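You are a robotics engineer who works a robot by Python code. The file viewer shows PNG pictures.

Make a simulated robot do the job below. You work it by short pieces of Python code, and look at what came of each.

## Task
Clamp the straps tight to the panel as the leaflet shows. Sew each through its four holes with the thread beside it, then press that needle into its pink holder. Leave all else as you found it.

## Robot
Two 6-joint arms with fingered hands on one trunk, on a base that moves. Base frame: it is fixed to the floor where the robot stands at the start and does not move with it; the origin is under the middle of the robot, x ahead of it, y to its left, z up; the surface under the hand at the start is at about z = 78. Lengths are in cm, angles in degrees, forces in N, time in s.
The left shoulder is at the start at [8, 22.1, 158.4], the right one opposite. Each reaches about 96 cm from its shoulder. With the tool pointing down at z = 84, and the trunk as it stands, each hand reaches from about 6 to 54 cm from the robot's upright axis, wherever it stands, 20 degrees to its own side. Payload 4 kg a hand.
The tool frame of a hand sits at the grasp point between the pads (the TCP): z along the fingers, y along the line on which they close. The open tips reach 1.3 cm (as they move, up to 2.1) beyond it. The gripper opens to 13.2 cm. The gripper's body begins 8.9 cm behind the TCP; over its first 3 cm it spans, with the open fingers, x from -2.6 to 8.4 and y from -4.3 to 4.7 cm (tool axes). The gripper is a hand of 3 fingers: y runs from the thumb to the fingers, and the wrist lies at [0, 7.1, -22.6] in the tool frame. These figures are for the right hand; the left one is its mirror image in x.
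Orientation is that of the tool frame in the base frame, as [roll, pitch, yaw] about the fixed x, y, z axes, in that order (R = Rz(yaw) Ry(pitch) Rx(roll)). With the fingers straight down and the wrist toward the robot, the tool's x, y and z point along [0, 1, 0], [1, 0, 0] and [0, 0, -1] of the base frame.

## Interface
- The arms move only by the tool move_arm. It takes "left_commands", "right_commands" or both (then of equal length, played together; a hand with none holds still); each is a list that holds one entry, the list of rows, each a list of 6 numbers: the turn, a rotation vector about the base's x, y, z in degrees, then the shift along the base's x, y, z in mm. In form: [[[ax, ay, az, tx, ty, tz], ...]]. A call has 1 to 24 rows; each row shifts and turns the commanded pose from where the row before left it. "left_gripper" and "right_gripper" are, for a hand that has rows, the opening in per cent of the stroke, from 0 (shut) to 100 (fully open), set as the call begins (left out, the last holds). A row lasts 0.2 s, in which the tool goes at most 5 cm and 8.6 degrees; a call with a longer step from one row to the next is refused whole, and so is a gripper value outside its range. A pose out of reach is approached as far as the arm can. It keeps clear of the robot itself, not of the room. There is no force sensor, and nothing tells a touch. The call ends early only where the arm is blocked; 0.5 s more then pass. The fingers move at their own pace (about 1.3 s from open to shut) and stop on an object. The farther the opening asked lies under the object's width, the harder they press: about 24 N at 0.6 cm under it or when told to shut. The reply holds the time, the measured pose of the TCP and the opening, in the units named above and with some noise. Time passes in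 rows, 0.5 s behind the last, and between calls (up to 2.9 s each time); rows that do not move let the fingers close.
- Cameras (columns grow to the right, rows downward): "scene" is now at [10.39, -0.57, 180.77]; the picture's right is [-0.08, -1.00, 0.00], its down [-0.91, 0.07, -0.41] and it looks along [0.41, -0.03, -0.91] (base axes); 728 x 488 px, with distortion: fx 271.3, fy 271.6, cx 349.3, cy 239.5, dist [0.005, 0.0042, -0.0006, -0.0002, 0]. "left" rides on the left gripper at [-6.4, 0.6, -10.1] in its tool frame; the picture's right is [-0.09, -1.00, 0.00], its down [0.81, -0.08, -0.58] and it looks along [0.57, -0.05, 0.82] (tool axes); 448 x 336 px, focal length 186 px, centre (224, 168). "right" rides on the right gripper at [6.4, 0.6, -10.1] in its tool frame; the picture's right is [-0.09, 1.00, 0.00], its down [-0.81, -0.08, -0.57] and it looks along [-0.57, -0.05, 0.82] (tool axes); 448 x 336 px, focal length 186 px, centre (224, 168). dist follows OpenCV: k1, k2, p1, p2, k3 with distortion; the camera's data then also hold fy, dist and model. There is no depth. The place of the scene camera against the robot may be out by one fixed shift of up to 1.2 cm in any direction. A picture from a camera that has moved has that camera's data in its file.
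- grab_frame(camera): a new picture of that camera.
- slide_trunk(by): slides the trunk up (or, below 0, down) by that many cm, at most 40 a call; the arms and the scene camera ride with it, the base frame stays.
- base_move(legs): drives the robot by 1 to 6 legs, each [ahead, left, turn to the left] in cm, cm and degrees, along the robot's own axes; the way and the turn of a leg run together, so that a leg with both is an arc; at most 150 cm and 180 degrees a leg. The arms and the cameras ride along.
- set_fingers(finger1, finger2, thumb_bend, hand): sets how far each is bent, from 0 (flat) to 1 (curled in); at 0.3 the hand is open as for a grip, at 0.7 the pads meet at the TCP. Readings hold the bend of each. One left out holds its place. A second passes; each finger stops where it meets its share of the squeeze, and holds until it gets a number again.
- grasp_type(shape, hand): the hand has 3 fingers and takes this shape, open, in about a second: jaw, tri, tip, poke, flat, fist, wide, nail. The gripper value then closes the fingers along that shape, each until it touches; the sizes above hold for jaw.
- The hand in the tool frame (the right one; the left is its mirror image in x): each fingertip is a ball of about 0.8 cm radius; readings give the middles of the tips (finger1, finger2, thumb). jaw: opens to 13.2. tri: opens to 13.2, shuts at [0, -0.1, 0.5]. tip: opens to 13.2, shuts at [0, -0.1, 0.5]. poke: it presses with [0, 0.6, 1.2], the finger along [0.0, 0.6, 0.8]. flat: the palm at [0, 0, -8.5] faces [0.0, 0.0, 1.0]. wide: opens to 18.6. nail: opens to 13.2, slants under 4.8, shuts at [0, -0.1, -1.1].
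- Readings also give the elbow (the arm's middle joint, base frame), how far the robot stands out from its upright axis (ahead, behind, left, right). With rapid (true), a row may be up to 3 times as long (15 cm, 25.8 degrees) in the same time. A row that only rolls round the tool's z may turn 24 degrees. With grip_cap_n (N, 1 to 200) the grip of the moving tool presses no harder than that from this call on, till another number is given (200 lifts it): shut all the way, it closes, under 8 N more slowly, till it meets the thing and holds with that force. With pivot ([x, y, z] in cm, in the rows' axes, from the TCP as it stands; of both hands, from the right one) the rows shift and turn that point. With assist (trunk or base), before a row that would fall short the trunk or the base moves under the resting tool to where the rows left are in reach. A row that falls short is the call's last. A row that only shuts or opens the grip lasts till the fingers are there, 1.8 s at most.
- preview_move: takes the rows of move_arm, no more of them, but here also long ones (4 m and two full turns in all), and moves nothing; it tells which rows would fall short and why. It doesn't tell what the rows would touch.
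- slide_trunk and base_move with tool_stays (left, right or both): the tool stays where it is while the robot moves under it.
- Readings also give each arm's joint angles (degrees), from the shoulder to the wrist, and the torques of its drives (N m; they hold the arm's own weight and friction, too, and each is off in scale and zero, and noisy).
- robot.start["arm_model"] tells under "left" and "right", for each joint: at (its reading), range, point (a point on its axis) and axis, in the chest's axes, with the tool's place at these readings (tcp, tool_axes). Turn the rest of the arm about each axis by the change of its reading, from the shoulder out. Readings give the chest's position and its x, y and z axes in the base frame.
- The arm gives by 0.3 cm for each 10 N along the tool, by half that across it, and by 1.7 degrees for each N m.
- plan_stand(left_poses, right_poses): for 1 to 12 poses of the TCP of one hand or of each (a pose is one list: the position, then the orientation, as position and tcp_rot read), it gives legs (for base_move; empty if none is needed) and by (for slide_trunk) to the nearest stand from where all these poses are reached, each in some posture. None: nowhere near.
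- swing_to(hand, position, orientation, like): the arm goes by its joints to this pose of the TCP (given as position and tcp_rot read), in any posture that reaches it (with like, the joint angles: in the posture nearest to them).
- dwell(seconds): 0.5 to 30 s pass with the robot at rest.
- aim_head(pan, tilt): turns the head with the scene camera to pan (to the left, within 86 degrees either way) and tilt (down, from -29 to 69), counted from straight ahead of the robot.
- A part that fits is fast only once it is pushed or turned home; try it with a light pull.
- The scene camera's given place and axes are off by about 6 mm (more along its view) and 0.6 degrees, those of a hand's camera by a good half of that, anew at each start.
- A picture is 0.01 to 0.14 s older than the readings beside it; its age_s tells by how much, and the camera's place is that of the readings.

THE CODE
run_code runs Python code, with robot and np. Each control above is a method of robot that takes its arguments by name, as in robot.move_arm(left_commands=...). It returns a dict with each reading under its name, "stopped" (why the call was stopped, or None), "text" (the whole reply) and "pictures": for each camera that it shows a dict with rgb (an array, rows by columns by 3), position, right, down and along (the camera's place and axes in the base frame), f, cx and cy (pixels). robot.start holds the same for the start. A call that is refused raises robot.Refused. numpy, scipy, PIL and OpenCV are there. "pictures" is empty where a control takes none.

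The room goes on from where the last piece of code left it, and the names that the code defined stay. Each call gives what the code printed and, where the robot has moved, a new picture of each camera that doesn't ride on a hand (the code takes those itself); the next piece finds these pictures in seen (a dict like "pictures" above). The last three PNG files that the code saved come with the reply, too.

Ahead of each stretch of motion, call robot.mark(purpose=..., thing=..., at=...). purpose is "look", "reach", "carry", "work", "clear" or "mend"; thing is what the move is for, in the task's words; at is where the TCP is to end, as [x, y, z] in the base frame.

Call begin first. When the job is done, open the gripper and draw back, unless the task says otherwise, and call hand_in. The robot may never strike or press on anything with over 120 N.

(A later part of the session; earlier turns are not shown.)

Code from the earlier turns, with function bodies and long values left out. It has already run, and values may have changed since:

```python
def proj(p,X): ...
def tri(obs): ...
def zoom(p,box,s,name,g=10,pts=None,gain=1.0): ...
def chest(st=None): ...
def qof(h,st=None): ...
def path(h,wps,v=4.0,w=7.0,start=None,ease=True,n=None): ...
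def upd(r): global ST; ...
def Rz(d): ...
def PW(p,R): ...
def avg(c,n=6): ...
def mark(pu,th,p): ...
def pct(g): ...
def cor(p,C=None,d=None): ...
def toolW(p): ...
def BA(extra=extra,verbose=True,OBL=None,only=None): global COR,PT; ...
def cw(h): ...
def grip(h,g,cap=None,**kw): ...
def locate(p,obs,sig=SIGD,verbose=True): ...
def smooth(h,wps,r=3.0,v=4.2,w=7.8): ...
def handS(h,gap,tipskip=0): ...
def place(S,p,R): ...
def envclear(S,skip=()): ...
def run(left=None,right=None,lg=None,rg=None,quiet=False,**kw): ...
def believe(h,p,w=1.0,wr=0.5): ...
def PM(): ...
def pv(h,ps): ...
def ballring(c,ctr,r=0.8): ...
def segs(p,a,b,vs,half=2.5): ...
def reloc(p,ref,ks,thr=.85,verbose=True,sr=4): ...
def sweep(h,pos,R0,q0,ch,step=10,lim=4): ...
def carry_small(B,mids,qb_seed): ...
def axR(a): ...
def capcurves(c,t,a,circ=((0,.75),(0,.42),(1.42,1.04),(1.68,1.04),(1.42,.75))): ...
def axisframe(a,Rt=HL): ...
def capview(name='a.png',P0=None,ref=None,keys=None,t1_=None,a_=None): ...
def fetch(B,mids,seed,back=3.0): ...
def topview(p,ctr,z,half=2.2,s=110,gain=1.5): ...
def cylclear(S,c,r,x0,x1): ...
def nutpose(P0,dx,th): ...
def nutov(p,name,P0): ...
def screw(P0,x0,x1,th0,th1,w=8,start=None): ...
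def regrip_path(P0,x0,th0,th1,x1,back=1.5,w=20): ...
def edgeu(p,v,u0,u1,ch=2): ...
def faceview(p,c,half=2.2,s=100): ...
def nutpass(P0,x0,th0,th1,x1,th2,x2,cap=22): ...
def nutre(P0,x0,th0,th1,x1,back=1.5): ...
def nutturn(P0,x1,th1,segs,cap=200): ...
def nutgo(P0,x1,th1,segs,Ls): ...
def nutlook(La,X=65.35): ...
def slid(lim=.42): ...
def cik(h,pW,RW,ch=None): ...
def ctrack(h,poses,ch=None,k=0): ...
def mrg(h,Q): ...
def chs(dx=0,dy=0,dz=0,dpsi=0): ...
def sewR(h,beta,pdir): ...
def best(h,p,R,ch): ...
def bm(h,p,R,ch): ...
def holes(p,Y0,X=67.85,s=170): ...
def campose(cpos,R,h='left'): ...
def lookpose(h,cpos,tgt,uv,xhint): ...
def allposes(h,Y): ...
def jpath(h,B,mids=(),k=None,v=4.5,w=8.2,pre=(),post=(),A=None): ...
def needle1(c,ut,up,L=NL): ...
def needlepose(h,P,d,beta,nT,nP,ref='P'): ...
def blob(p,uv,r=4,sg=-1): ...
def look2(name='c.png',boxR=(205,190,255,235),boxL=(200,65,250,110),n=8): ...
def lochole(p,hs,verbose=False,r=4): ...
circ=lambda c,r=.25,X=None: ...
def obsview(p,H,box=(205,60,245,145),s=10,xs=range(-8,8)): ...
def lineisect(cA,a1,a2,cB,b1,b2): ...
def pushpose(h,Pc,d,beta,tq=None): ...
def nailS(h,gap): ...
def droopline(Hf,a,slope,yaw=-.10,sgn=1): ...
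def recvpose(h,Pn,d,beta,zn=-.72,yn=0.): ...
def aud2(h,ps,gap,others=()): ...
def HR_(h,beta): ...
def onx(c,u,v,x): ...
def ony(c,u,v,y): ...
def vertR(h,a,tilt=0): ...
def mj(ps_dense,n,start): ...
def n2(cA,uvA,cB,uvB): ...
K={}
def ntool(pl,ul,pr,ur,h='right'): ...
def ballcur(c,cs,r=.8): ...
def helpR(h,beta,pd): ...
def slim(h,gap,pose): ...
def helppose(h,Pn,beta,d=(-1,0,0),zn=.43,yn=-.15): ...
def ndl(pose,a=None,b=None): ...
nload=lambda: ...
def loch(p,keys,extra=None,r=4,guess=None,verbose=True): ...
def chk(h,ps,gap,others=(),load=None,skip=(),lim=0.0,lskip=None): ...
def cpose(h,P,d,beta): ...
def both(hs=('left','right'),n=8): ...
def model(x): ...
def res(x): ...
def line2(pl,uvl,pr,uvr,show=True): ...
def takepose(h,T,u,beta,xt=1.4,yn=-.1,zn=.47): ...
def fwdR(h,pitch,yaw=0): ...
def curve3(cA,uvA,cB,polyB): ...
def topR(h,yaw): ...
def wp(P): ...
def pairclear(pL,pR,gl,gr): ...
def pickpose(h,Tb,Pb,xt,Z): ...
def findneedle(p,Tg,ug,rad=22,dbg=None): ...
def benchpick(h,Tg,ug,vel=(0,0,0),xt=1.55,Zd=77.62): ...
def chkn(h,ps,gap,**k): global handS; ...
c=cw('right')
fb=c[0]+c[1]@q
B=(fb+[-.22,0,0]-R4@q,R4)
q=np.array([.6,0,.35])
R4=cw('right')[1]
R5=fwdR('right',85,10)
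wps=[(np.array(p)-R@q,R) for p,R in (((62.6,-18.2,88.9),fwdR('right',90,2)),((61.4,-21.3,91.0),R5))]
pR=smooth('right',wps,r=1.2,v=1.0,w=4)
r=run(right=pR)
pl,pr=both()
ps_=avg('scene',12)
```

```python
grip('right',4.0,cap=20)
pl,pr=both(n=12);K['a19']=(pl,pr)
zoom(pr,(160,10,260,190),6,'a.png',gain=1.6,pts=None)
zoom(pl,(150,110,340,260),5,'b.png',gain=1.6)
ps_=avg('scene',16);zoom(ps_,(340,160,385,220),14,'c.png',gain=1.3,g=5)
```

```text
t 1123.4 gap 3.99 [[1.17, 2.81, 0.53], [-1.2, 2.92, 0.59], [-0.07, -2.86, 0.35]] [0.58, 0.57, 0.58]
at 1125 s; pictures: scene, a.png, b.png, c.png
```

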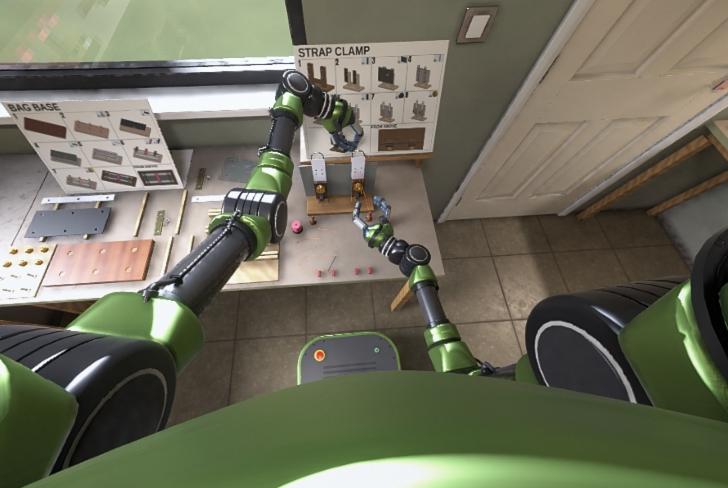

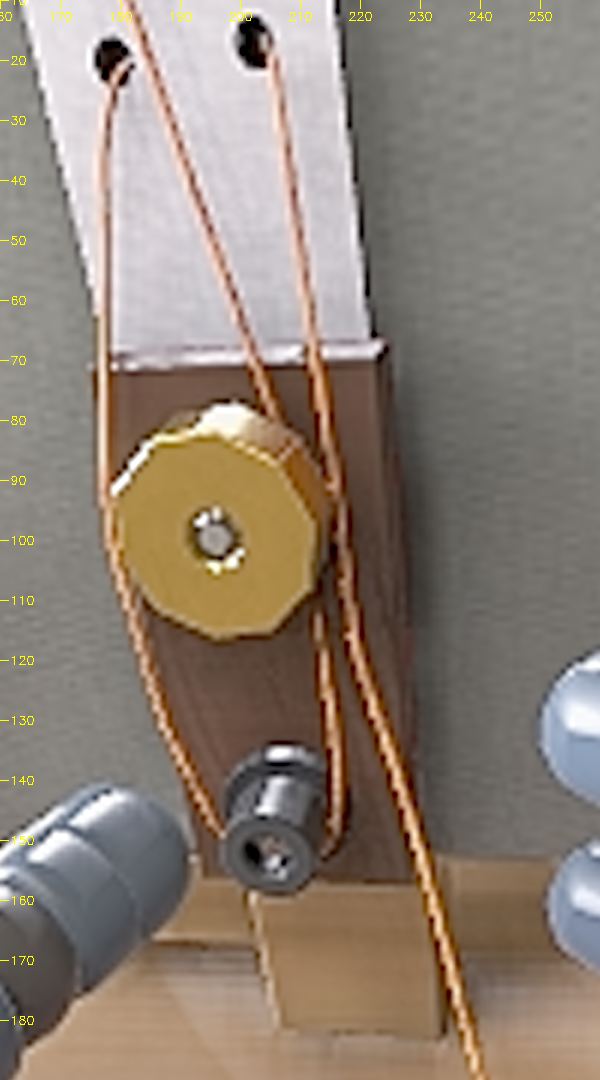

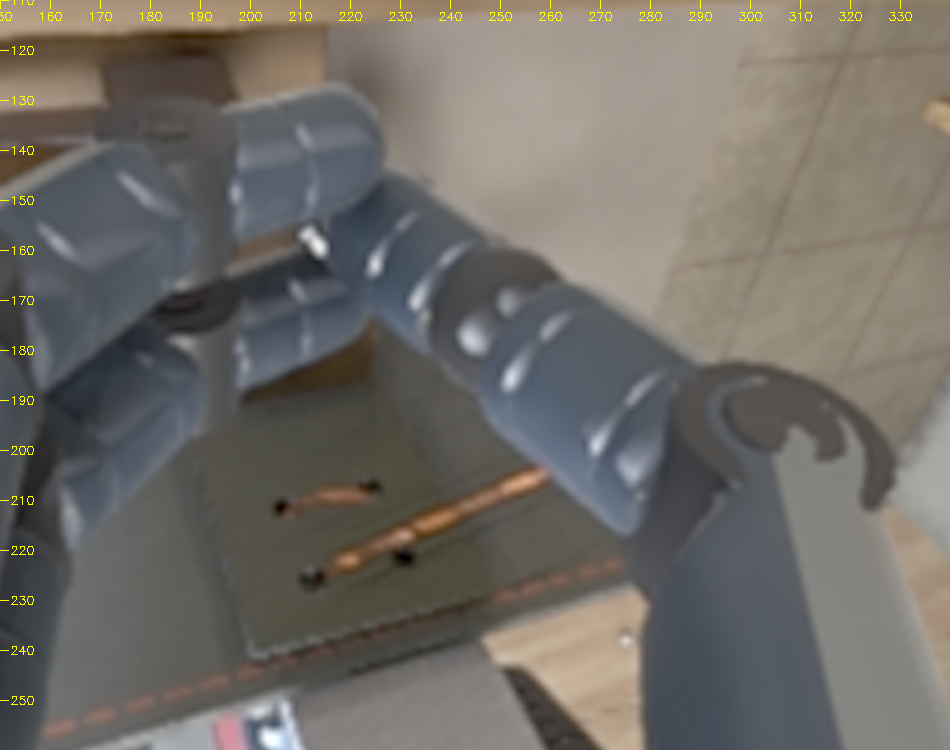

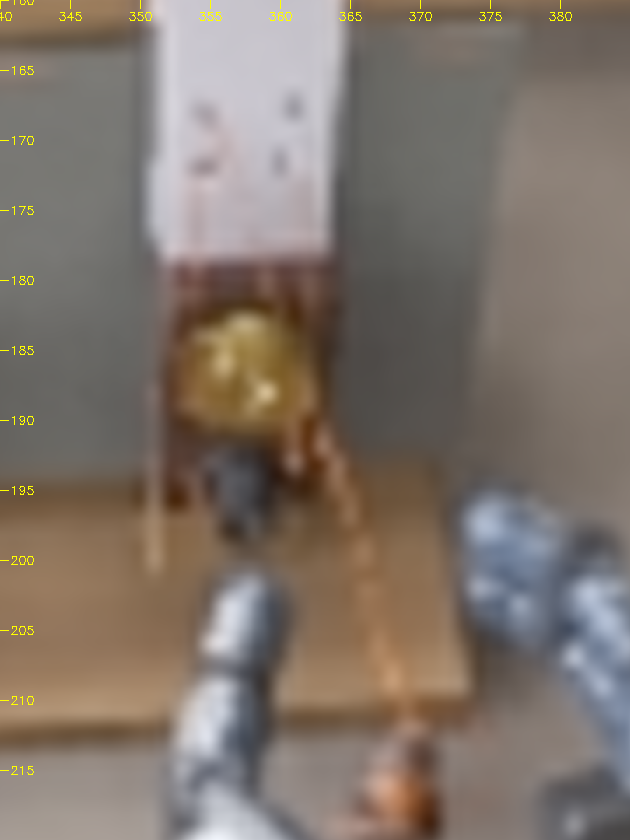

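```python
locate(pr,{'sRc':(178.8,20.2),'sRd':(202.3,16.8),'RuT':(196.2,99.7)})
cr=cor(pr);print(cr['position'])
ps_=avg('scene',40);ps_['d']=np.zeros(6);locate(ps_,{'sRa':(354.4,167.9),'sRb':(360.6,167.6),'sRc':(354.5,171.9),'sRd':(360.1,171.6)})
cs=cor(ps_)
UV=[(177.8,35),(177.3,55),(177.2,75),(177.8,95),(181,112),(185,127),(190,140),(196.5,149.5),(215,150),(216,140),(213.5,115)]
M=[]
for uv in UV:
    print(uv,[(onx(cr,*uv,x).round(2).tolist(),proj(cs,onx(cr,*uv,x)).round(1).tolist()) for x in (65.0,65.6,66.2)])
I=np.asarray(ps_['rgb'],float);red=I[...,0]-I[...,2]
np.set_printoptions(linewidth=200)
print(np.arange(348,366));print(np.c_[np.arange(176,201),I[176:201,348:366,0].round().astype(int)])
zoom(ps_,(346,174,368,202),32,'c.png',gain=1.6,g=2)
```

```text
locate [ 0.07 -0.09  0.01  0.09  0.05 -0.09] res px [ 0.3 -0.   0.1  0.1 -0.2 -0.3]
[ 51.26 -23.92  97.69]
locate [ 0.01 -0.01  0.   -0.04 -0.06 -0.02] res px [ 0.1  0.1 -0.1 -0.  -0.1 -0.   0.2 -0.1]
(177.8, 35) [([65.0, -18.43, 96.72], [357.8, 180.8]), ([65.6, -18.19, 96.67], [356.8, 179.3]), ([66.2, -17.95, 96.63], [355.9, 177.9])]
(177.3, 55) [([65.0, -18.1, 95.63], [356.6, 183.1]), ([65.6, -17.85, 95.54], [355.6, 181.7]), ([66.2, -17.6, 95.45], [354.6, 180.3])]
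(177.2, 75) [([65.0, -17.76, 94.4], [355.4, 185.6]), ([65.6, -17.49, 94.25], [354.4, 184.3]), ([66.2, -17.22, 94.11], [353.4, 183.1])]
(177.8, 95) [([65.0, -17.42, 92.98], [354.2, 188.4]), ([65.6, -17.14, 92.77], [353.2, 187.2]), ([66.2, -16.86, 92.57], [352.1, 186.1])]
(181, 112) [([65.0, -17.33, 91.6], [353.9, 190.9]), ([65.6, -17.05, 91.33], [352.8, 189.9]), ([66.2, -16.76, 91.07], [351.8, 188.9])]
(185, 127) [([65.0, -17.35, 90.23], [353.9, 193.4]), ([65.6, -17.07, 89.9], [352.8, 192.5]), ([66.2, -16.78, 89.57], [351.8, 191.6])]
(190, 140) [([65.0, -17.52, 88.9], [354.3, 195.7]), ([65.6, -17.24, 88.52], [353.3, 194.9]), ([66.2, -16.96, 88.14], [352.3, 194.1])]
(196.5, 149.5) [([65.0, -17.94, 87.86], [355.5, 197.4]), ([65.6, -17.68, 87.43], [354.6, 196.7]), ([66.2, -17.42, 87.0], [353.6, 195.9])]
(215, 150) [([65.0, -19.74, 87.86], [360.9, 197.1]), ([65.6, -19.56, 87.43], [360.2, 196.4]), ([66.2, -19.38, 87.0], [359.4, 195.6])]
(216, 140) [([65.0, -19.97, 88.95], [361.8, 195.2]), ([65.6, -19.8, 88.56], [361.0, 194.4]), ([66.2, -19.63, 88.18], [360.3, 193.5])]
(213.5, 115) [([65.0, -20.05, 91.3], [362.3, 191.0]), ([65.6, -19.88, 91.03], [361.6, 190.0]), ([66.2, -19.72, 90.75], [360.9, 189.0])]
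[348 349 350 351 352 353 354 355 356 357 358 359 360 361 362 363 364 365]
[[176  91  88  89 159 182 179 162 172 168 166 163 162 161 161 155 146  68  63]
 [177  90  87  84 129 181 181 164 174 170 168 156 162 165 166 161 147  71  62]
 [178  88  86  81 100 177 174 167 167 156 153 148 142 136 130 127 114  67  64]
 [179  86  84  80  88 123 105 122  95  88  84  87  98  81  81  87  70  57  64]
 [180  84  83  82  89 107  86  91  72  70  70  75  99  76  73  89  71  59  60]
 [181  84  84  83  90 105  98  92  70  64  62  64  86  73  63  86  70  57  58]
 [182  83  82  83  90  99  77  72  58  55  66  65  61  72  52  72  59  47  58]
 [183  82  81  81  88  88  64  67  70  97 153 154 109  82  56  61  54  49  59]
 [184  79  80  81  88  84  70 105 134 151 150 150 122  96  72  61  47  47  57]
 [185  78  78  80  87  82  89  95 113 162 134 136 123  98  78  69  44  45  55]
 [186  77  78  80  84  72  86 100 130 181 133 132 118  99  93  80  47  52  55]
 [187  76  77  79  84  68  89 108 122 136 107 140 126 104 108  99  53  54  55]
 [188  75  76  80  97  67  90 114 111 108 101 133 200 119 111 115  63  56  56]
 [189  74  75  78  92  67  92 114 112 107 108 143 125 106 113 112  67  60  57]
 [190  75  74  76  86  63  60  76  96  96 102 108 101 102 110  76  76  64  57]
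 [191  75  75  76  85  62  56  58  66  63  67  68  69  78 105  71 106  72  60]
 [192  77  78  78  88  64  60  59  59  61  49  44  43  63 102  75 123  88  66]
 [193  82  81  84  99  68  65  64  73  62  45  39  31  54 115  68  79 117  80]
 [194  81  79  75  98  64  74  80  52  65  61  48  29  31  60  52  76 121  85]
 [195  78  75  68 103  59  60  88  54  68  58  46  30  41  43  45  72 108 103]
 [196  88  84  78 115  65  63  94  75  69  58  42  33  53  62  59  72  89 113]
 [197 100 100 109 133 105 104 109  99  62  50  60  48  66  84  76  77  90 117]
 [198 111 110 118 139 111 110 110 103  57  42  67  62  74  87  80  82  88 100]
 [199 115 110 111 144 113 111 112 109  88  68  70  80  92  91  86  92  96 112]
 [200 119 113 112 146 115 112 112 108  99  86  83  85  94  96  97 103 106 119]]
at 1129 s; pictures: c.png
```

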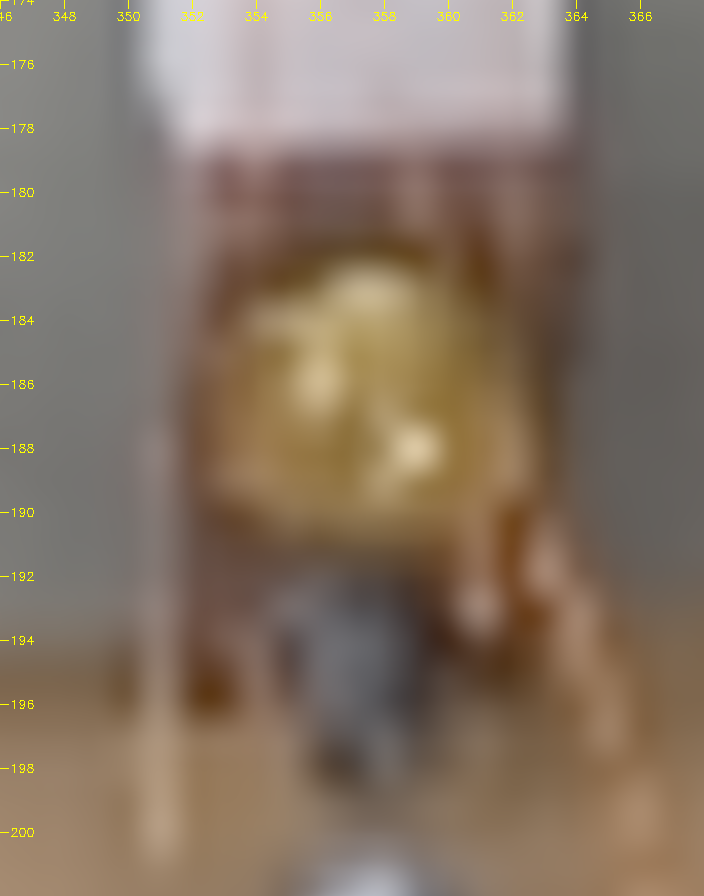

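```python
ch=chest();print(qof('right'))
for p_,y_ in ((90,0),(90,-10),(90,-20),(80,-10),(80,-20),(85,-15),(75,-15),(95,-15)):
    R=fwdR('right',p_,y_)@Rz(180);P=np.array([65.75,-17.6,89.75])-R@[0,-.75,.4]
    S=place(handS('right',1.6),P,R)
    print(p_,y_,P.round(2),best('right',P,R,ch),'%.2f %s'%envclear(S),'%.2f %s'%envclear(S,('stackR','nutR','capR')),(P+R@[0,7.1,-22.6]).round(1))
```

```text
[ -4.5 -15.   92.2  97.7 -45.2 -11.6]
90 0 [ 65.35 -16.85  89.75] [-39, 5, 66, -93, -81, 19] m34 | [-39, 5, 66, 87, 81, -161] m10 0.22 stackR 1.13 pinRl [42.7 -9.8 89.8]
90 -10 [ 65.49 -16.79  89.75] [-42, 12, 57, -89, -92, 21] m22 | [-42, 12, 57, 91, 92, -159] m12 0.37 stackR 1.11 panelJ [44.5 -5.9 89.8]
90 -20 [ 65.63 -16.76  89.75] [-43, 21, 44, -84, -103, 25] m12 | [-43, 21, 44, 96, 103, -155] m12 0.52 stackR 0.71 panelJ [46.8 -2.4 89.8]
80 -10 [ 65.49 -16.79  89.82] [-41, 10, 68, -82, -91, 6] m24 | [-41, 10, 68, 98, 91, -174] m-1 0.37 stackR 0.91 panelJ [44.8 -5.9 93.7]
80 -20 [ 65.64 -16.76  89.82] [-42, 17, 58, -79, -101, 11] m13 | [-42, 17, 58, 101, 101, -169] m2 0.43 stackR 0.52 panelJ [47.2 -2.5 93.7]
85 -15 [ 65.56 -16.77  89.78] [-42, 14, 58, -84, -97, 15] m18 | [-42, 14, 58, 96, 97, -165] m7 0.45 stackR 0.81 panelJ [45.6 -4.1 91.8]
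75 -15 [ 65.57 -16.78  89.85] [-41, 12, 68, -77, -96, 2] m18 0.41 nutR 0.61 panelJ [46.3 -4.3 95.7]
95 -15 [ 65.56 -16.77  89.72] [-42, 19, 43, -90, -99, 31] m15 | [-42, 19, 43, 90, 99, -149] m15 0.45 stackR 0.81 panelJ [45.6 -4.1 87.7]
at 1129 s; pictures: none, as the robot has not moved
```

```python
believe('right',pr)
r=upd(robot.set_fingers(finger1=0.695,finger2=0.45,thumb_bend=0.62,hand='right'));print(r['right_fingertips'],r['right_bend'])
R7=fwdR('right',89,-5);P7=np.array([65.9,-18.3,89.75])-R7@[1.2,.88,.48];print(P7,best('right',P7,R7,chest()))
pR=smooth('right',[(P7-2.6*R7[:,2],R7),(P7-1.3*R7[:,2],R7)],r=1.0,v=1.6,w=5)
mark('mend','right thread loop caught under the cap',P7)
r=run(right=pR,grip_cap_n=8);print(r['right_fingertips'],r['right_bend'])
pr=avg('right',12);K['a20']=pr
zoom(pr,(170,40,290,190),7,'a.png',gain=1.4,pts=None)
pr['d']=np.zeros(6);print({k:proj(cor(pr),PT[k]).round(1) for k in ['RuT','RlT']})
```

```text
[[1.23, 1.26, 0.62], [-1.21, 4.76, 0.57], [-0.06, -2.25, 0.41]] [0.67, 0.45, 0.62]
[ 65.48 -17.38  88.56] [-22, -5, 77, 144, -22, -55] m20 | [-22, -5, 77, -36, 22, 125] m47
t 1134.5
right W [ 64.12 -17.2   88.71] err [-0.06  0.07  0.13] rot err [-0.03  0.09 -0.13] gap 1.92 q [-23.6  -7.9  80.  148.2 -20.1 -59.3]
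[[1.25, 0.98, 0.62], [-1.19, 4.95, 0.52], [-0.06, -2.25, 0.41]] [0.69, 0.45, 0.62]
{'RuT': array([237.8,  87.4]), 'RlT': array([240.7, 156.4])}
at 1135 s; pictures: scene, a.png
```

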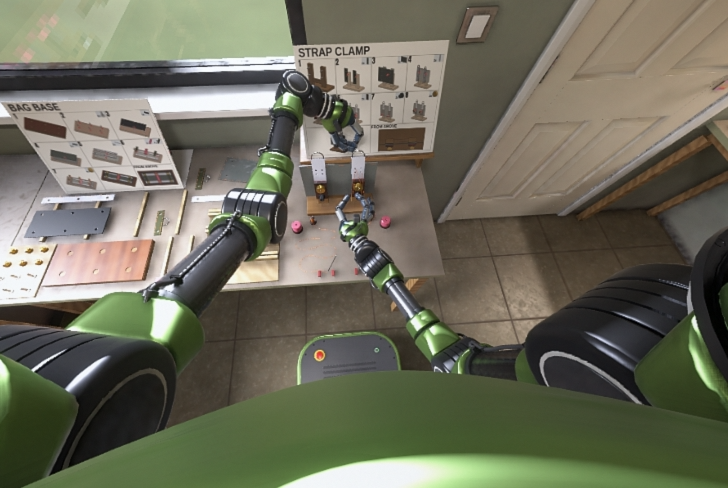

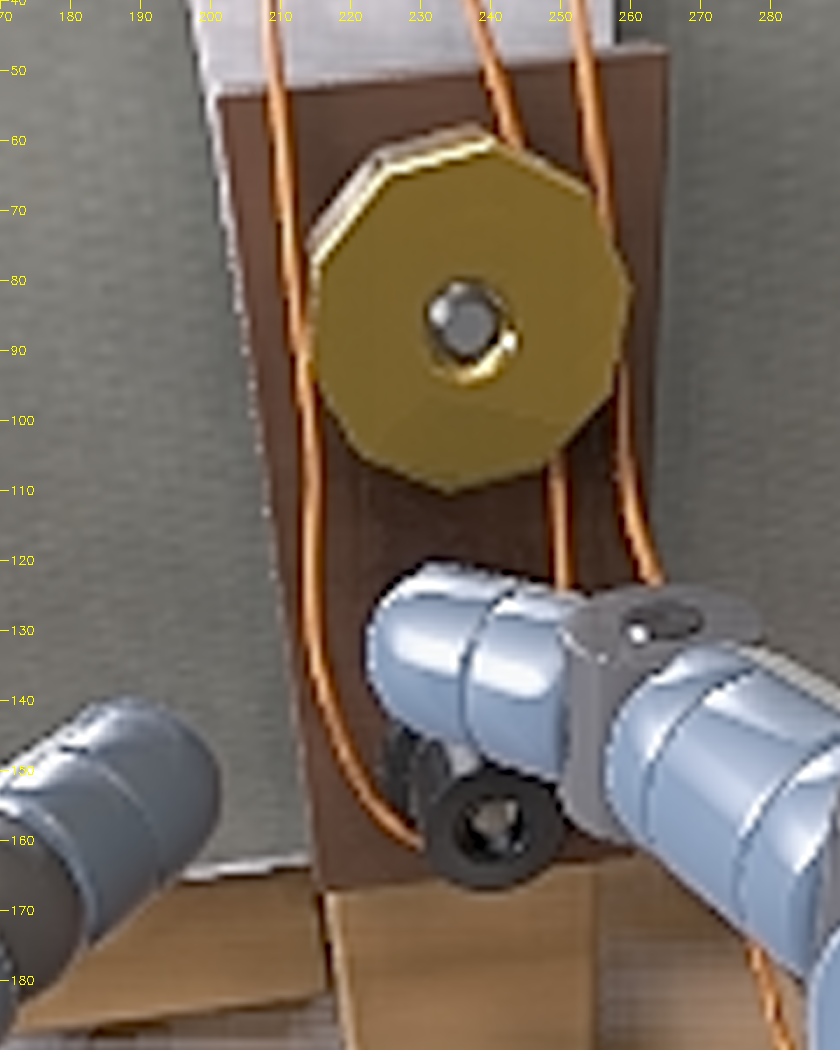

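```python
pr19=K['a19'][1]
locate(pr,{'RuT':(236.0,85.8),'RlT':(240.5,158.0)})
c20=cor(pr)
T3=curve3(c20,[(209.5,50),(212,80),(214.3,105),(214.7,120),(214.8,132),(218,146),(223,155),(229.5,161)],cor(pr19),[(177.8,35),(177.3,55),(177.2,75),(177.8,95),(181,112),(185,127),(190,140),(196.5,149.5)])
t,R=toolW(pr);print(t,cw('right')[0])
print([(R7.T@(x-P7)).round(2) for x in T3])
```

```text
locate [ 0.09 -0.07 -0.07  0.1  -0.04 -0.  ] res px [ 0.7  0.9 -0.6 -1.6]
[ 66.09 -17.35  94.42] 0.1
[ 65.39 -17.28  92.99] 0.3
[ 65.23 -17.23  91.59] 0.1
[ 65.43 -17.14  90.55] 0.0
[ 65.75 -17.03  89.55] 0.1
[ 65.84 -17.13  88.35] 0.2
[ 65.95 -17.43  87.43] 0.2
[ 65.11 -17.84  87.37] 3.5
[ 64.21 -17.29  88.63] [ 64.18 -17.27  88.58]
[array([ 5.87, -0.08,  0.5 ]), array([ 4.43, -0.09, -0.17]), array([ 3.03, -0.12, -0.32]), array([ 1.99, -0.24, -0.1 ]), array([ 0.99, -0.37,  0.22]), array([-0.2 , -0.28,  0.34]), array([-1.12,  0.  ,  0.5 ]), array([-1.19,  0.49, -0.31])]
at 1135 s; pictures: none, as the robot has not moved
```

```python
believe('right',pr)
P7=np.array([65.98,-18.1,89.98])-R7@[1.22,.95,.55];print(P7)
r=run(right=path('right',[PW(P7,R7)],n=3))
r=upd(robot.set_fingers(finger1=0.74,thumb_bend=0.76,hand='right'));print(r['right_fingertips'],r['right_bend'])
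r=upd(robot.dwell(seconds=0.8));print(r['right_fingertips'],r['right_bend'],r['left_fingertips'])
pr=avg('right',8);K['a21']=pr
zoom(pr,(170,40,290,190),7,'a.png',gain=1.4,pts=None)
```

```text
[ 65.49 -17.1   88.77]
t 1138.6
right W [ 65.34 -17.01  88.8 ] err [-0.16  0.1   0.03] rot err [-0.01  0.07 -0.1 ] gap 1.92 q [-22.9  -6.2  78.7 146.1 -20.2 -57.3]
[[1.2, 0.24, 0.06], [-1.19, 4.95, 0.52], [-0.01, -0.39, 0.19]] [0.73, 0.45, 0.73]
[[1.22, 0.39, 0.13], [-1.19, 4.95, 0.52], [-0.01, -0.39, 0.19]] [0.73, 0.45, 0.74] [[-1.14, 0.42, 0.41], [1.15, 0.34, 0.49], [0.03, -0.55, 0.27]]
at 1141 s; pictures: scene, a.png
```

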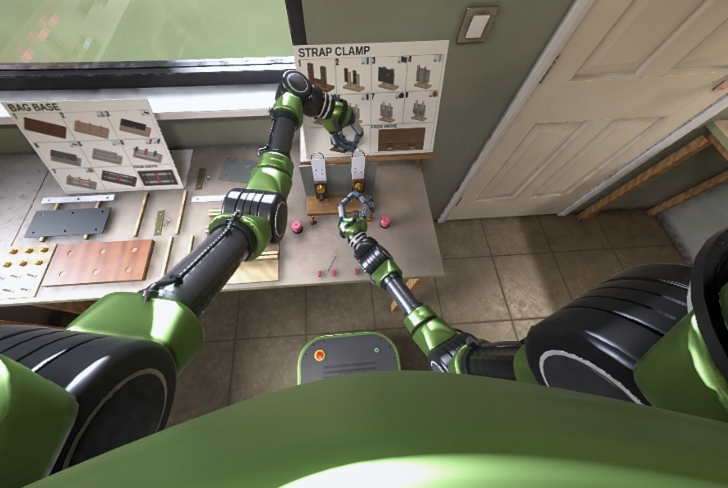

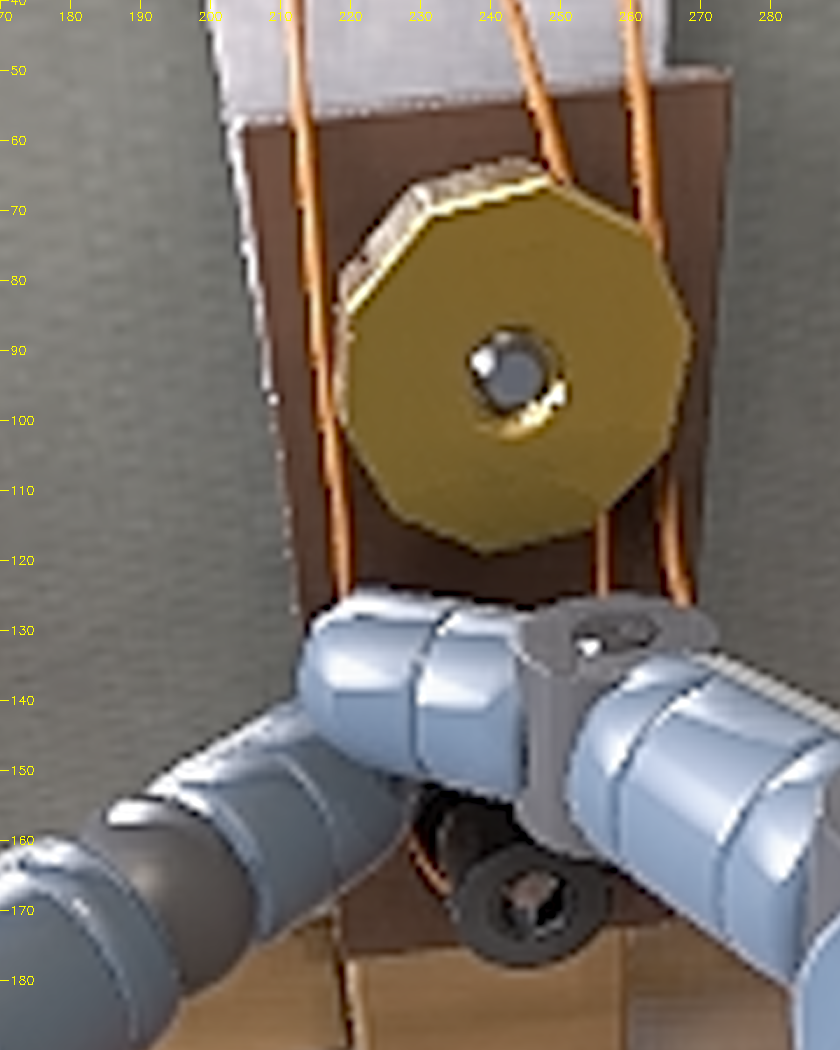

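```python
c=cw('right');R8=fwdR('right',80,-5);q=np.array([.6,0,.15])
wps=[(np.array([63.4,-17.3,89.9])-R8@q,R8)]
pR=path('right',[PW(*wps[0])],n=5)
r=run(right=pR);print(r['right_fingertips'],r['left_fingertips'])
pr=avg('right',10);K['a22']=pr
zoom(pr,(170,30,290,200),6,'a.png',gain=1.4,pts=None)
ps_=avg('scene',24);zoom(ps_,(346,170,368,204),26,'c.png',gain=1.6,g=2)
```

```text
t 1145.3
right W [ 62.92 -17.22  89.46] err [-0.23  0.06  0.13] rot err [-0.26 -0.11 -0.05] gap 0.0 q [-24.1 -11.3  90.8 105.3 -10.7 -10.9]
[[1.22, 0.39, 0.13], [-1.19, 4.95, 0.52], [-0.01, -0.39, 0.19]] [[-1.14, 0.42, 0.41], [1.15, 0.34, 0.49], [0.03, -0.55, 0.27]]
at 1147 s; pictures: scene, a.png, c.png
```

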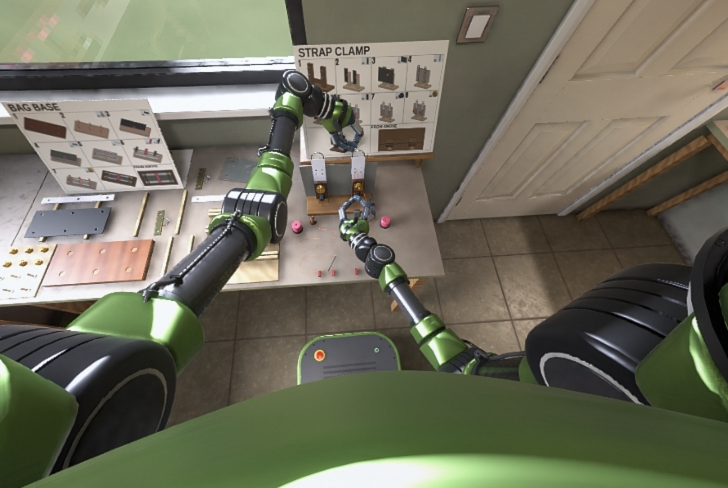

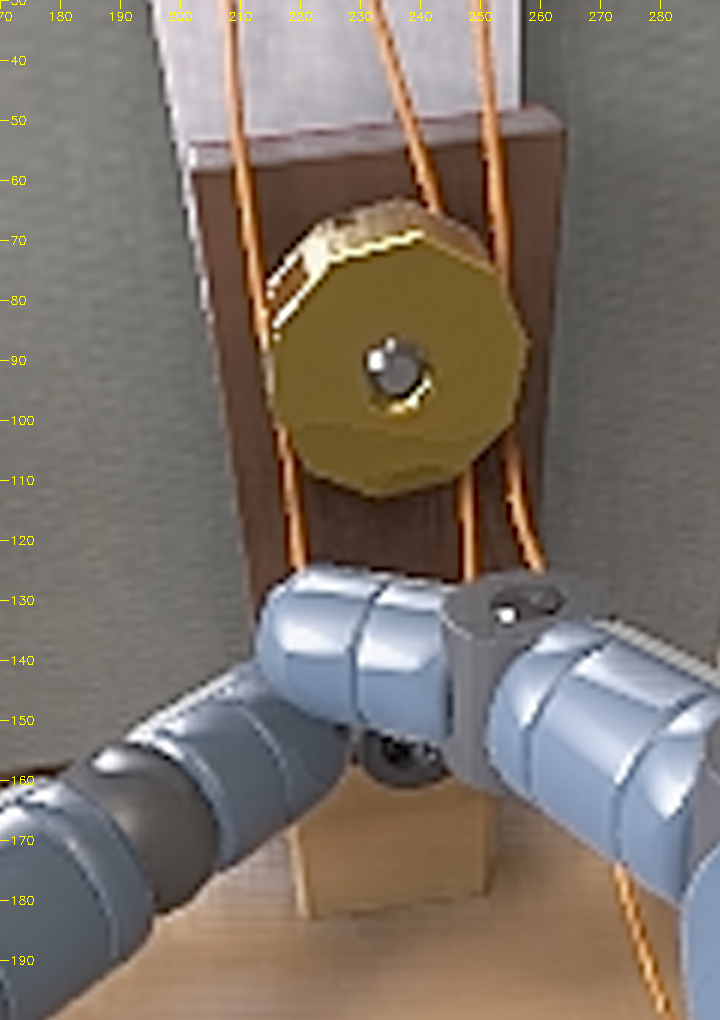

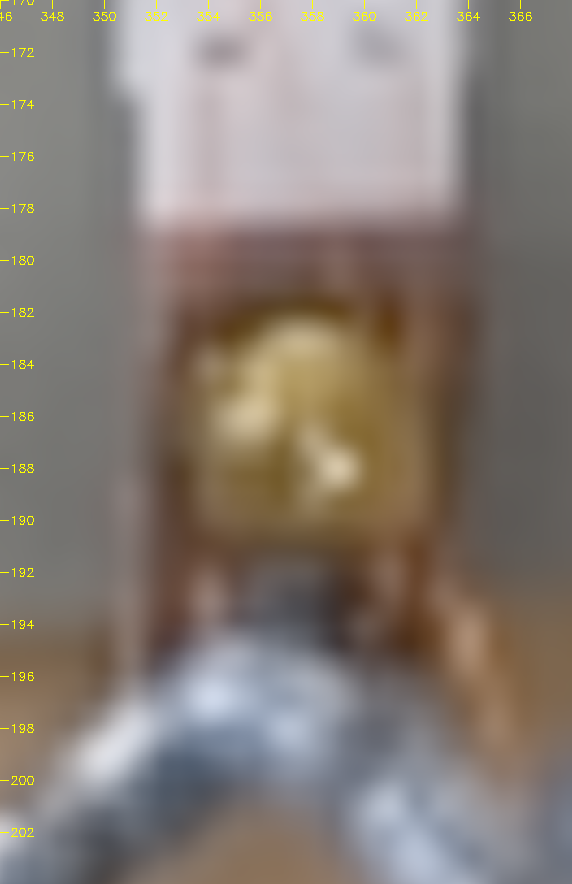

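```python
locate(pr,{'RuT':(235.6,91.6),(66.85,-16.7,94.4):(201.8,58.3),(66.85,-20.7,94.4):(264.6,51.8)})
ps_['d']=np.zeros(6);locate(ps_,{'sRc':(354.5,171.9),'sRd':(360.2,171.7)})
c22,cs=cor(pr),cor(ps_);print(c22['position'])
for uv in [(208.5,35),(210.5,58),(214,85),(218,110),(219.7,124),(248,120)]:
    print(uv,[(onx(c22,*uv,x).round(2).tolist(),proj(cs,onx(c22,*uv,x)).round(1).tolist()) for x in (65.6,66.1,66.6)])
p21=K['a21'];locate(p21,{'RuT':(243.2,93.3),'RlT':(245.6,168.5),(66.85,-16.7,94.4):(204.5,58.3),(66.85,-20.7,94.4):(274.5,51)})
print(toolW(p21)[0])
T4=curve3(cor(p21),[(213.5,60),(215.5,85),(217.5,105),(219,123)],c22,[(208.5,35),(210.5,58),(214,85),(218,110),(219.7,124),(221,136)])
```

```text
locate [-0.02  0.06  0.15 -0.14 -0.07  0.08] res px [ 1.5  2.3 -0.3 -0.2 -0.9 -1.5]
locate [ 0.01 -0.01  0.01 -0.04 -0.07 -0.02] res px [-0.1  0.   0.1 -0.1]
[ 53.43 -17.13  97.75]
(208.5, 35) [([65.6, -17.3, 95.76], [353.9, 181.4]), ([66.1, -17.31, 95.68], [353.8, 180.3]), ([66.6, -17.31, 95.6], [353.7, 179.1])]
(210.5, 58) [([65.6, -17.26, 94.66], [353.7, 183.6]), ([66.1, -17.26, 94.53], [353.6, 182.5]), ([66.6, -17.27, 94.41], [353.4, 181.5])]
(214, 85) [([65.6, -17.27, 93.12], [353.6, 186.6]), ([66.1, -17.27, 92.93], [353.5, 185.7]), ([66.6, -17.28, 92.74], [353.4, 184.7])]
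(218, 110) [([65.6, -17.34, 91.38], [353.7, 189.8]), ([66.1, -17.34, 91.12], [353.6, 189.0]), ([66.6, -17.35, 90.86], [353.5, 188.2])]
(219.7, 124) [([65.6, -17.34, 90.25], [353.7, 191.9]), ([66.1, -17.35, 89.94], [353.6, 191.2]), ([66.6, -17.36, 89.63], [353.5, 190.4])]
(248, 120) [([65.6, -19.47, 90.28], [360.3, 191.5]), ([66.1, -19.57, 89.97], [360.4, 190.7]), ([66.6, -19.67, 89.67], [360.5, 190.0])]
locate [-0.02 -0.02  0.14 -0.18 -0.1   0.06] res px [ 1.2  3.4  0.2 -0.6 -0.7 -0.1 -0.4 -0.8]
[ 65.31 -17.04  88.94]
[ 70.86 -17.33  93.84] 0.0
[ 75.2  -17.37  91.15] 0.0
[ 79.02 -17.43  87.9 ] 0.0
[ 81.6  -17.41  84.37] 0.9
at 1147 s; pictures: none, as the robot has not moved
```

```python
believe('right',pr,w=.5,wr=0)
A=(np.array([62.3,-20.6,89.6]),fwdR('right',84,12))
pR=path('right',[PW(*A)],v=1.2,w=4)
assert chk('right',pR,4.0)
mark('look','right thread loop caught under the cap',A[0])
r=run(right=pR,rg=pct(4.0),grip_cap_n=20);print(r['right_fingertips'],r['left_fingertips'])
pr=avg('right',12);K['a23']=pr
zoom(pr,(150,5,270,195),5.5,'a.png',gain=1.6,pts=None)
pl=avg('left');zoom(pl,(150,110,290,260),5,'b.png',gain=1.6)
```

```text
right 6 rows env (np.float64(1.01), 'nutR', array([ 63. , -17.4,  89.5])) other 9.0 load (9, '') margin 54 err 0.00
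t 1148.4
right W [ 62.16 -20.6   89.4 ] err [-0.14 -0.   -0.2 ] rot err [ 0.28 -0.15 -0.03] gap 3.93 q [ -4.3 -12.2  88.6  97.1 -47.3 -11.1]
[[1.29, 2.82, 0.48], [-1.17, 2.8, 0.63], [-0.01, -2.81, 0.3]] [[-1.14, 0.42, 0.41], [1.15, 0.34, 0.49], [0.03, -0.55, 0.27]]
at 1149 s; pictures: scene, a.png, b.png
```

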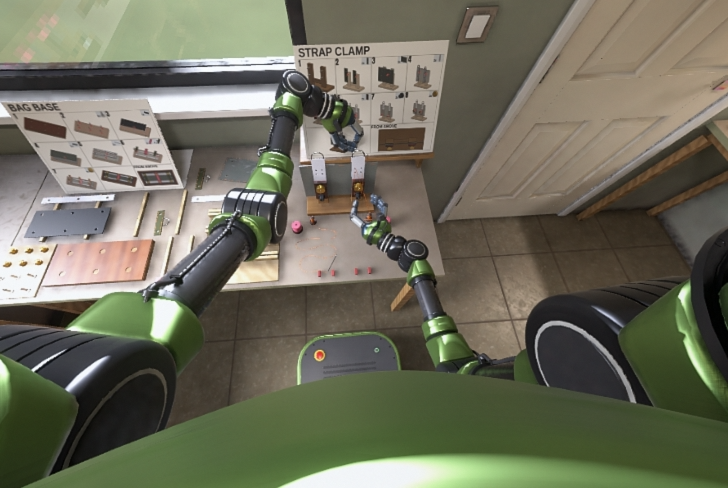

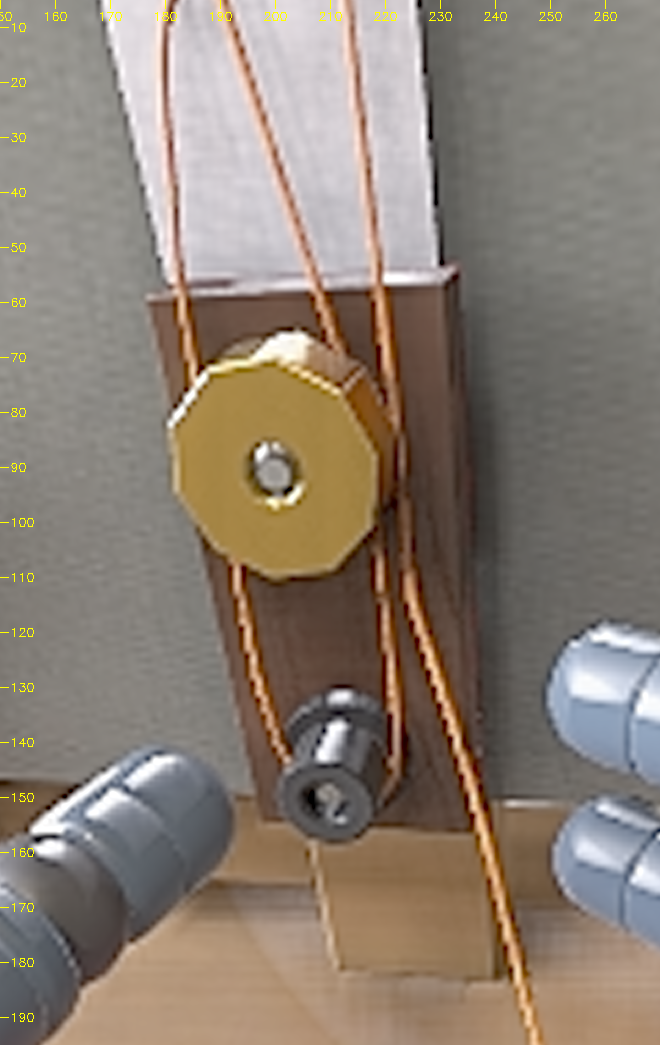

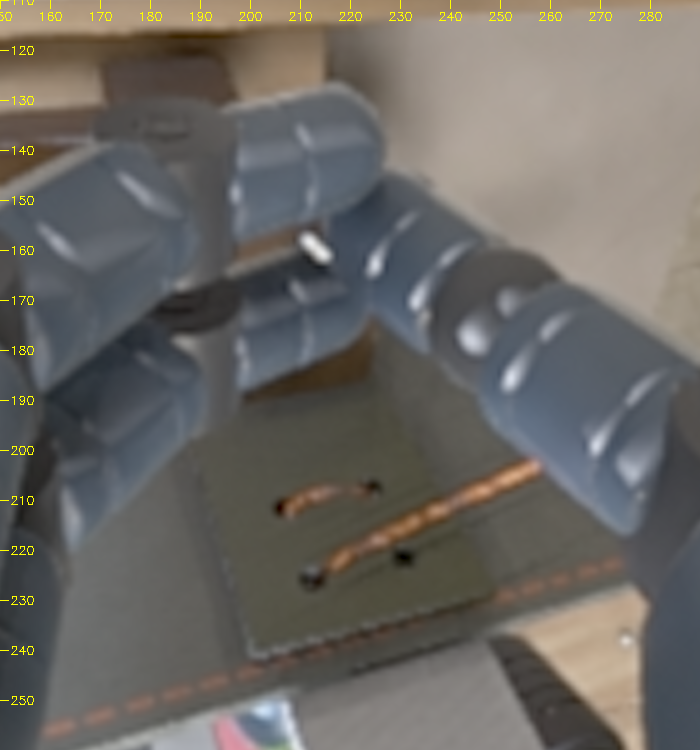

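```python
p22=K['a22'];p23=K['a23']
L22={'RuT':(235.6,91.6),'tl':(201.8,58.3),'tr':(264.6,51.8)};L23={'RuT':(199.8,90.3),'tl':(177.0,59.2),'tr':(231.5,56.7)}
p22['d']=np.zeros(6);p23['d']=np.zeros(6)
for k in L22: print(k,tri([(cor(p22),*L22[k]),(cor(p23),*L23[k])]))
print('bl',tri([(cor(K['a20'],None,np.zeros(6)),215.3,167.3),(cor(p23),196.8,155)]),'cap',tri([(cor(K['a20'],None,np.zeros(6)),240.5,158),(cor(p23),209.5,150)]))
T4=curve3(cor(p22),[(208.5,35),(210.5,58),(212.5,75),(218,110),(219.7,124)],cor(p23),[(180,15),(181,40),(183,59),(185.3,73),(189,92),(193,110),(195.5,124),(199,136),(202.5,144)])
T5=curve3(cor(p22),[(238,50),(242,63),(248.2,112),(248.2,124)],cor(p23),[(192,10),(202,42),(208,60),(211,68),(215,86),(218.8,106),(220,122),(222,140)])
T6=curve3(cor(p22),[(251,40),(253,70),(255.5,110),(259,123),(273.5,176),(280,197)],cor(p23),[(214,10),(219,55),(222.5,85),(224,110),(227.5,122),(237,155),(243,178),(248,195)])
```

```text
RuT (array([ 65.35, -18.67,  92.49]), [[0.0, -0.2], [-0.0, 0.1]])
tl (array([ 66.84, -16.8 ,  94.24]), [[0.0, 0.0], [-0.0, -0.0]])
tr (array([ 66.78, -20.82,  94.17]), [[0.0, -0.0], [-0.0, 0.0]])
bl (array([ 66.73, -16.59,  85.68]), [[0.3, 1.0], [-0.1, -0.9]]) cap (array([ 65.22, -18.64,  87.43]), [[0.1, 0.2], [-0.0, -0.2]])
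[ 66.9  -17.4   95.39] 0.1
[ 66.63 -17.35  94.25] 0.2
[ 66.53 -17.34  93.27] 0.2
[ 66.29 -17.42  90.88] 0.1
[ 66.25 -17.42  89.71] 0.2
[ 66.65 -19.1   94.49] 0.2
[ 66.52 -19.31  93.77] 0.1
[ 66.2  -19.67  90.44] 0.2
[ 66.08 -19.65  89.48] 0.3
[ 66.84 -19.94  94.88] 0.5
[ 66.54 -20.04  93.25] 0.4
[ 65.94 -20.16  90.67] 0.1
[ 65.71 -20.41  89.68] 0.0
[ 64.46 -21.67  84.73] 0.1
[ 63.06 -22.    83.35] 7.6
at 1149 s; pictures: none, as the robot has not moved
```

```python
p23['d']=np.zeros(6);believe('right',p23,wr=.3)
R9=fwdR('right',88,17);g9=1.9;qT=np.array([0,-(g9/2+.84),.38])
E1=np.array([65.9,-18.55,89.55])-R9@qT
print(E1,[(E1+R9@np.array([x,g9/2+.84,.53])).round(2) for x in (1.2,-1.2)],best('right',E1,R9,chest()))
pR=smooth('right',[(E1+[-2.6,-.2,0],R9),(E1+[-1.3,0,0],R9)],r=.6,v=1.0,w=4)
print(chk('right',pR,g9))
S=place(handS('right',g9),E1,R9);print(envclear(S),envclear(S,('capR','nutR','stackR')))
mark('mend','right thread loop caught under the cap',E1)
r=run(right=pR,rg=pct(g9));print(r['right_fingertips'])
pr=avg('right',12);K['a24']=pr;pr['d']=np.zeros(6)
zoom(pr,(150,30,280,200),6,'a.png',gain=1.6,pts=None)
print(proj(cor(pr),np.array([[65.35,-18.67,92.49],[66.84,-16.8,94.24],[66.78,-20.82,94.17],[65.22,-18.64,87.43]])))
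```

```text
[ 66.06 -20.37  89.56] [array([ 67.13, -21.92,  90.74]), array([ 67.05, -21.94,  88.35])] [-1, -4, 78, 99, -57, -17] m58 | [-1, -4, 78, -81, 57, 163] m8
right 4 rows env (np.float64(0.48), 'capR', array([ 64.8, -20.4,  89.6])) other 9.0 load (9, '') margin 56 err 0.00
True
(np.float64(0.04858034581112203), 'stackR') (np.float64(0.27353504547985774), 'panelJ')
t 1150.4
right W [ 64.8  -20.39  89.59] err [ 0.04 -0.01  0.03] rot err [ 0.05 -0.05 -0.15] gap 2.0 q [ -1.1  -6.3  80.8  99.3 -56.  -17. ]
[[1.21, 1.78, 0.62], [-1.2, 1.69, 0.46], [-0.02, -1.95, 0.44]]
[[193.18 107.88]
 [171.57  72.88]
 [230.49  71.67]
 [204.67 172.25]]
at 1151 s; pictures: scene, a.png
```

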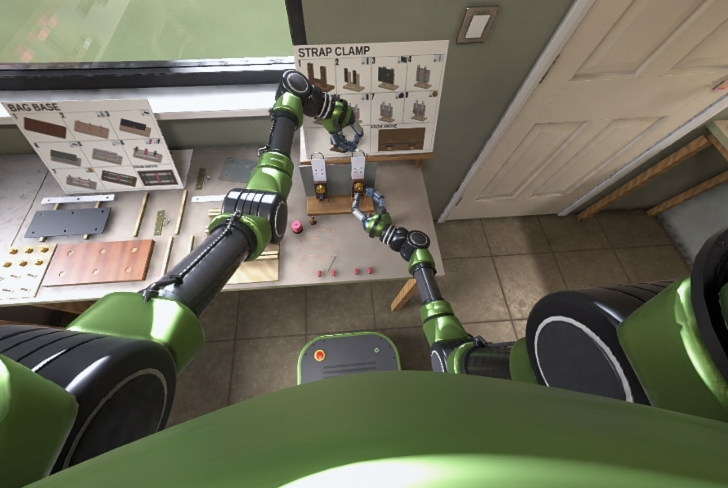

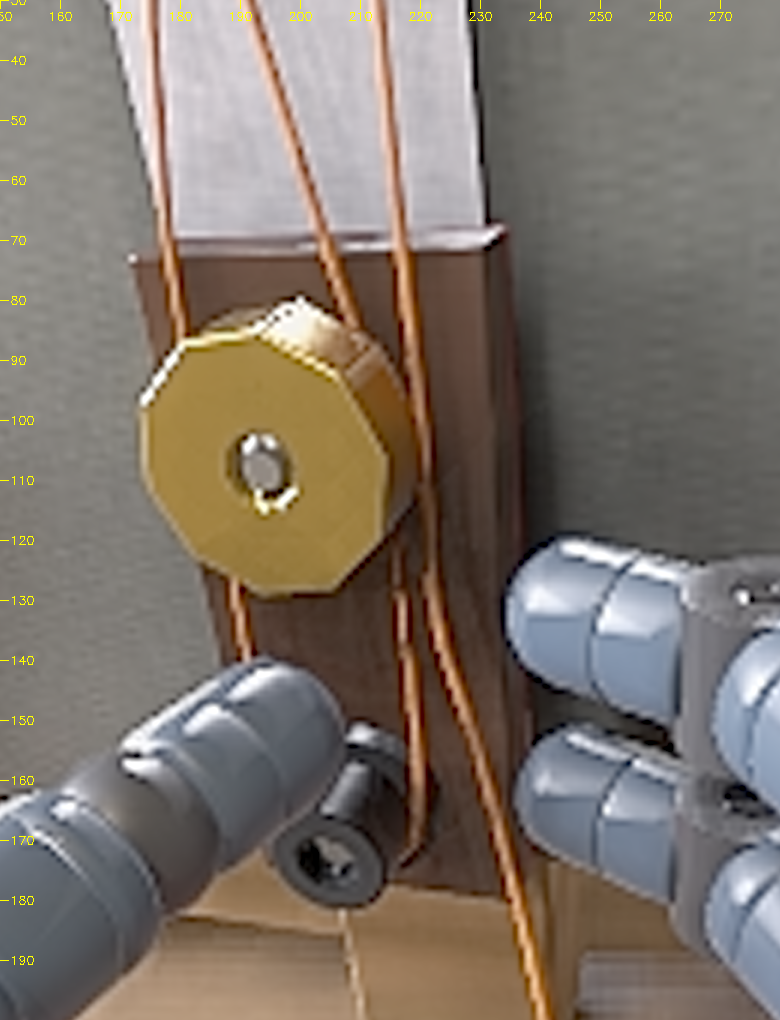

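```python
pR=path('right',[PW(E1,R9)],n=3)+[PW(E1,R9)]+[PW(E1+[0,-.3,0],R9),PW(E1+[-.05,-.6,0],R9),PW(E1+[-.3,-.85,0],R9)]
r=run(right=pR);print(r['right_fingertips'])
pr=avg('right',6);K['a25']=pr
zoom(pr,(150,60,280,200),6,'a.png',gain=1.6,pts=None)
grip('right',0,cap=7)
pr=avg('right',6);K['a26']=pr
zoom(pr,(150,60,280,200),6,'b.png',gain=1.6,pts=None)
```

```text
t 1155.4
right W [ 65.76 -21.17  89.62] err [-0.    0.05  0.05] rot err [ 0.01 -0.21 -0.12] gap 1.91 q [  0.5  -4.8  79.5  98.5 -57.5 -16.4]
[[1.21, 1.78, 0.62], [-1.18, 1.76, 0.54], [0.0, -1.8, 0.41]]
t 1157.3 gap 0.01 [[1.22, 0.36, 0.69], [-1.16, 0.44, 0.65], [-0.03, -0.84, 0.66]] [0.71, 0.71, 0.7]
at 1157 s; pictures: scene, a.png, b.png
```

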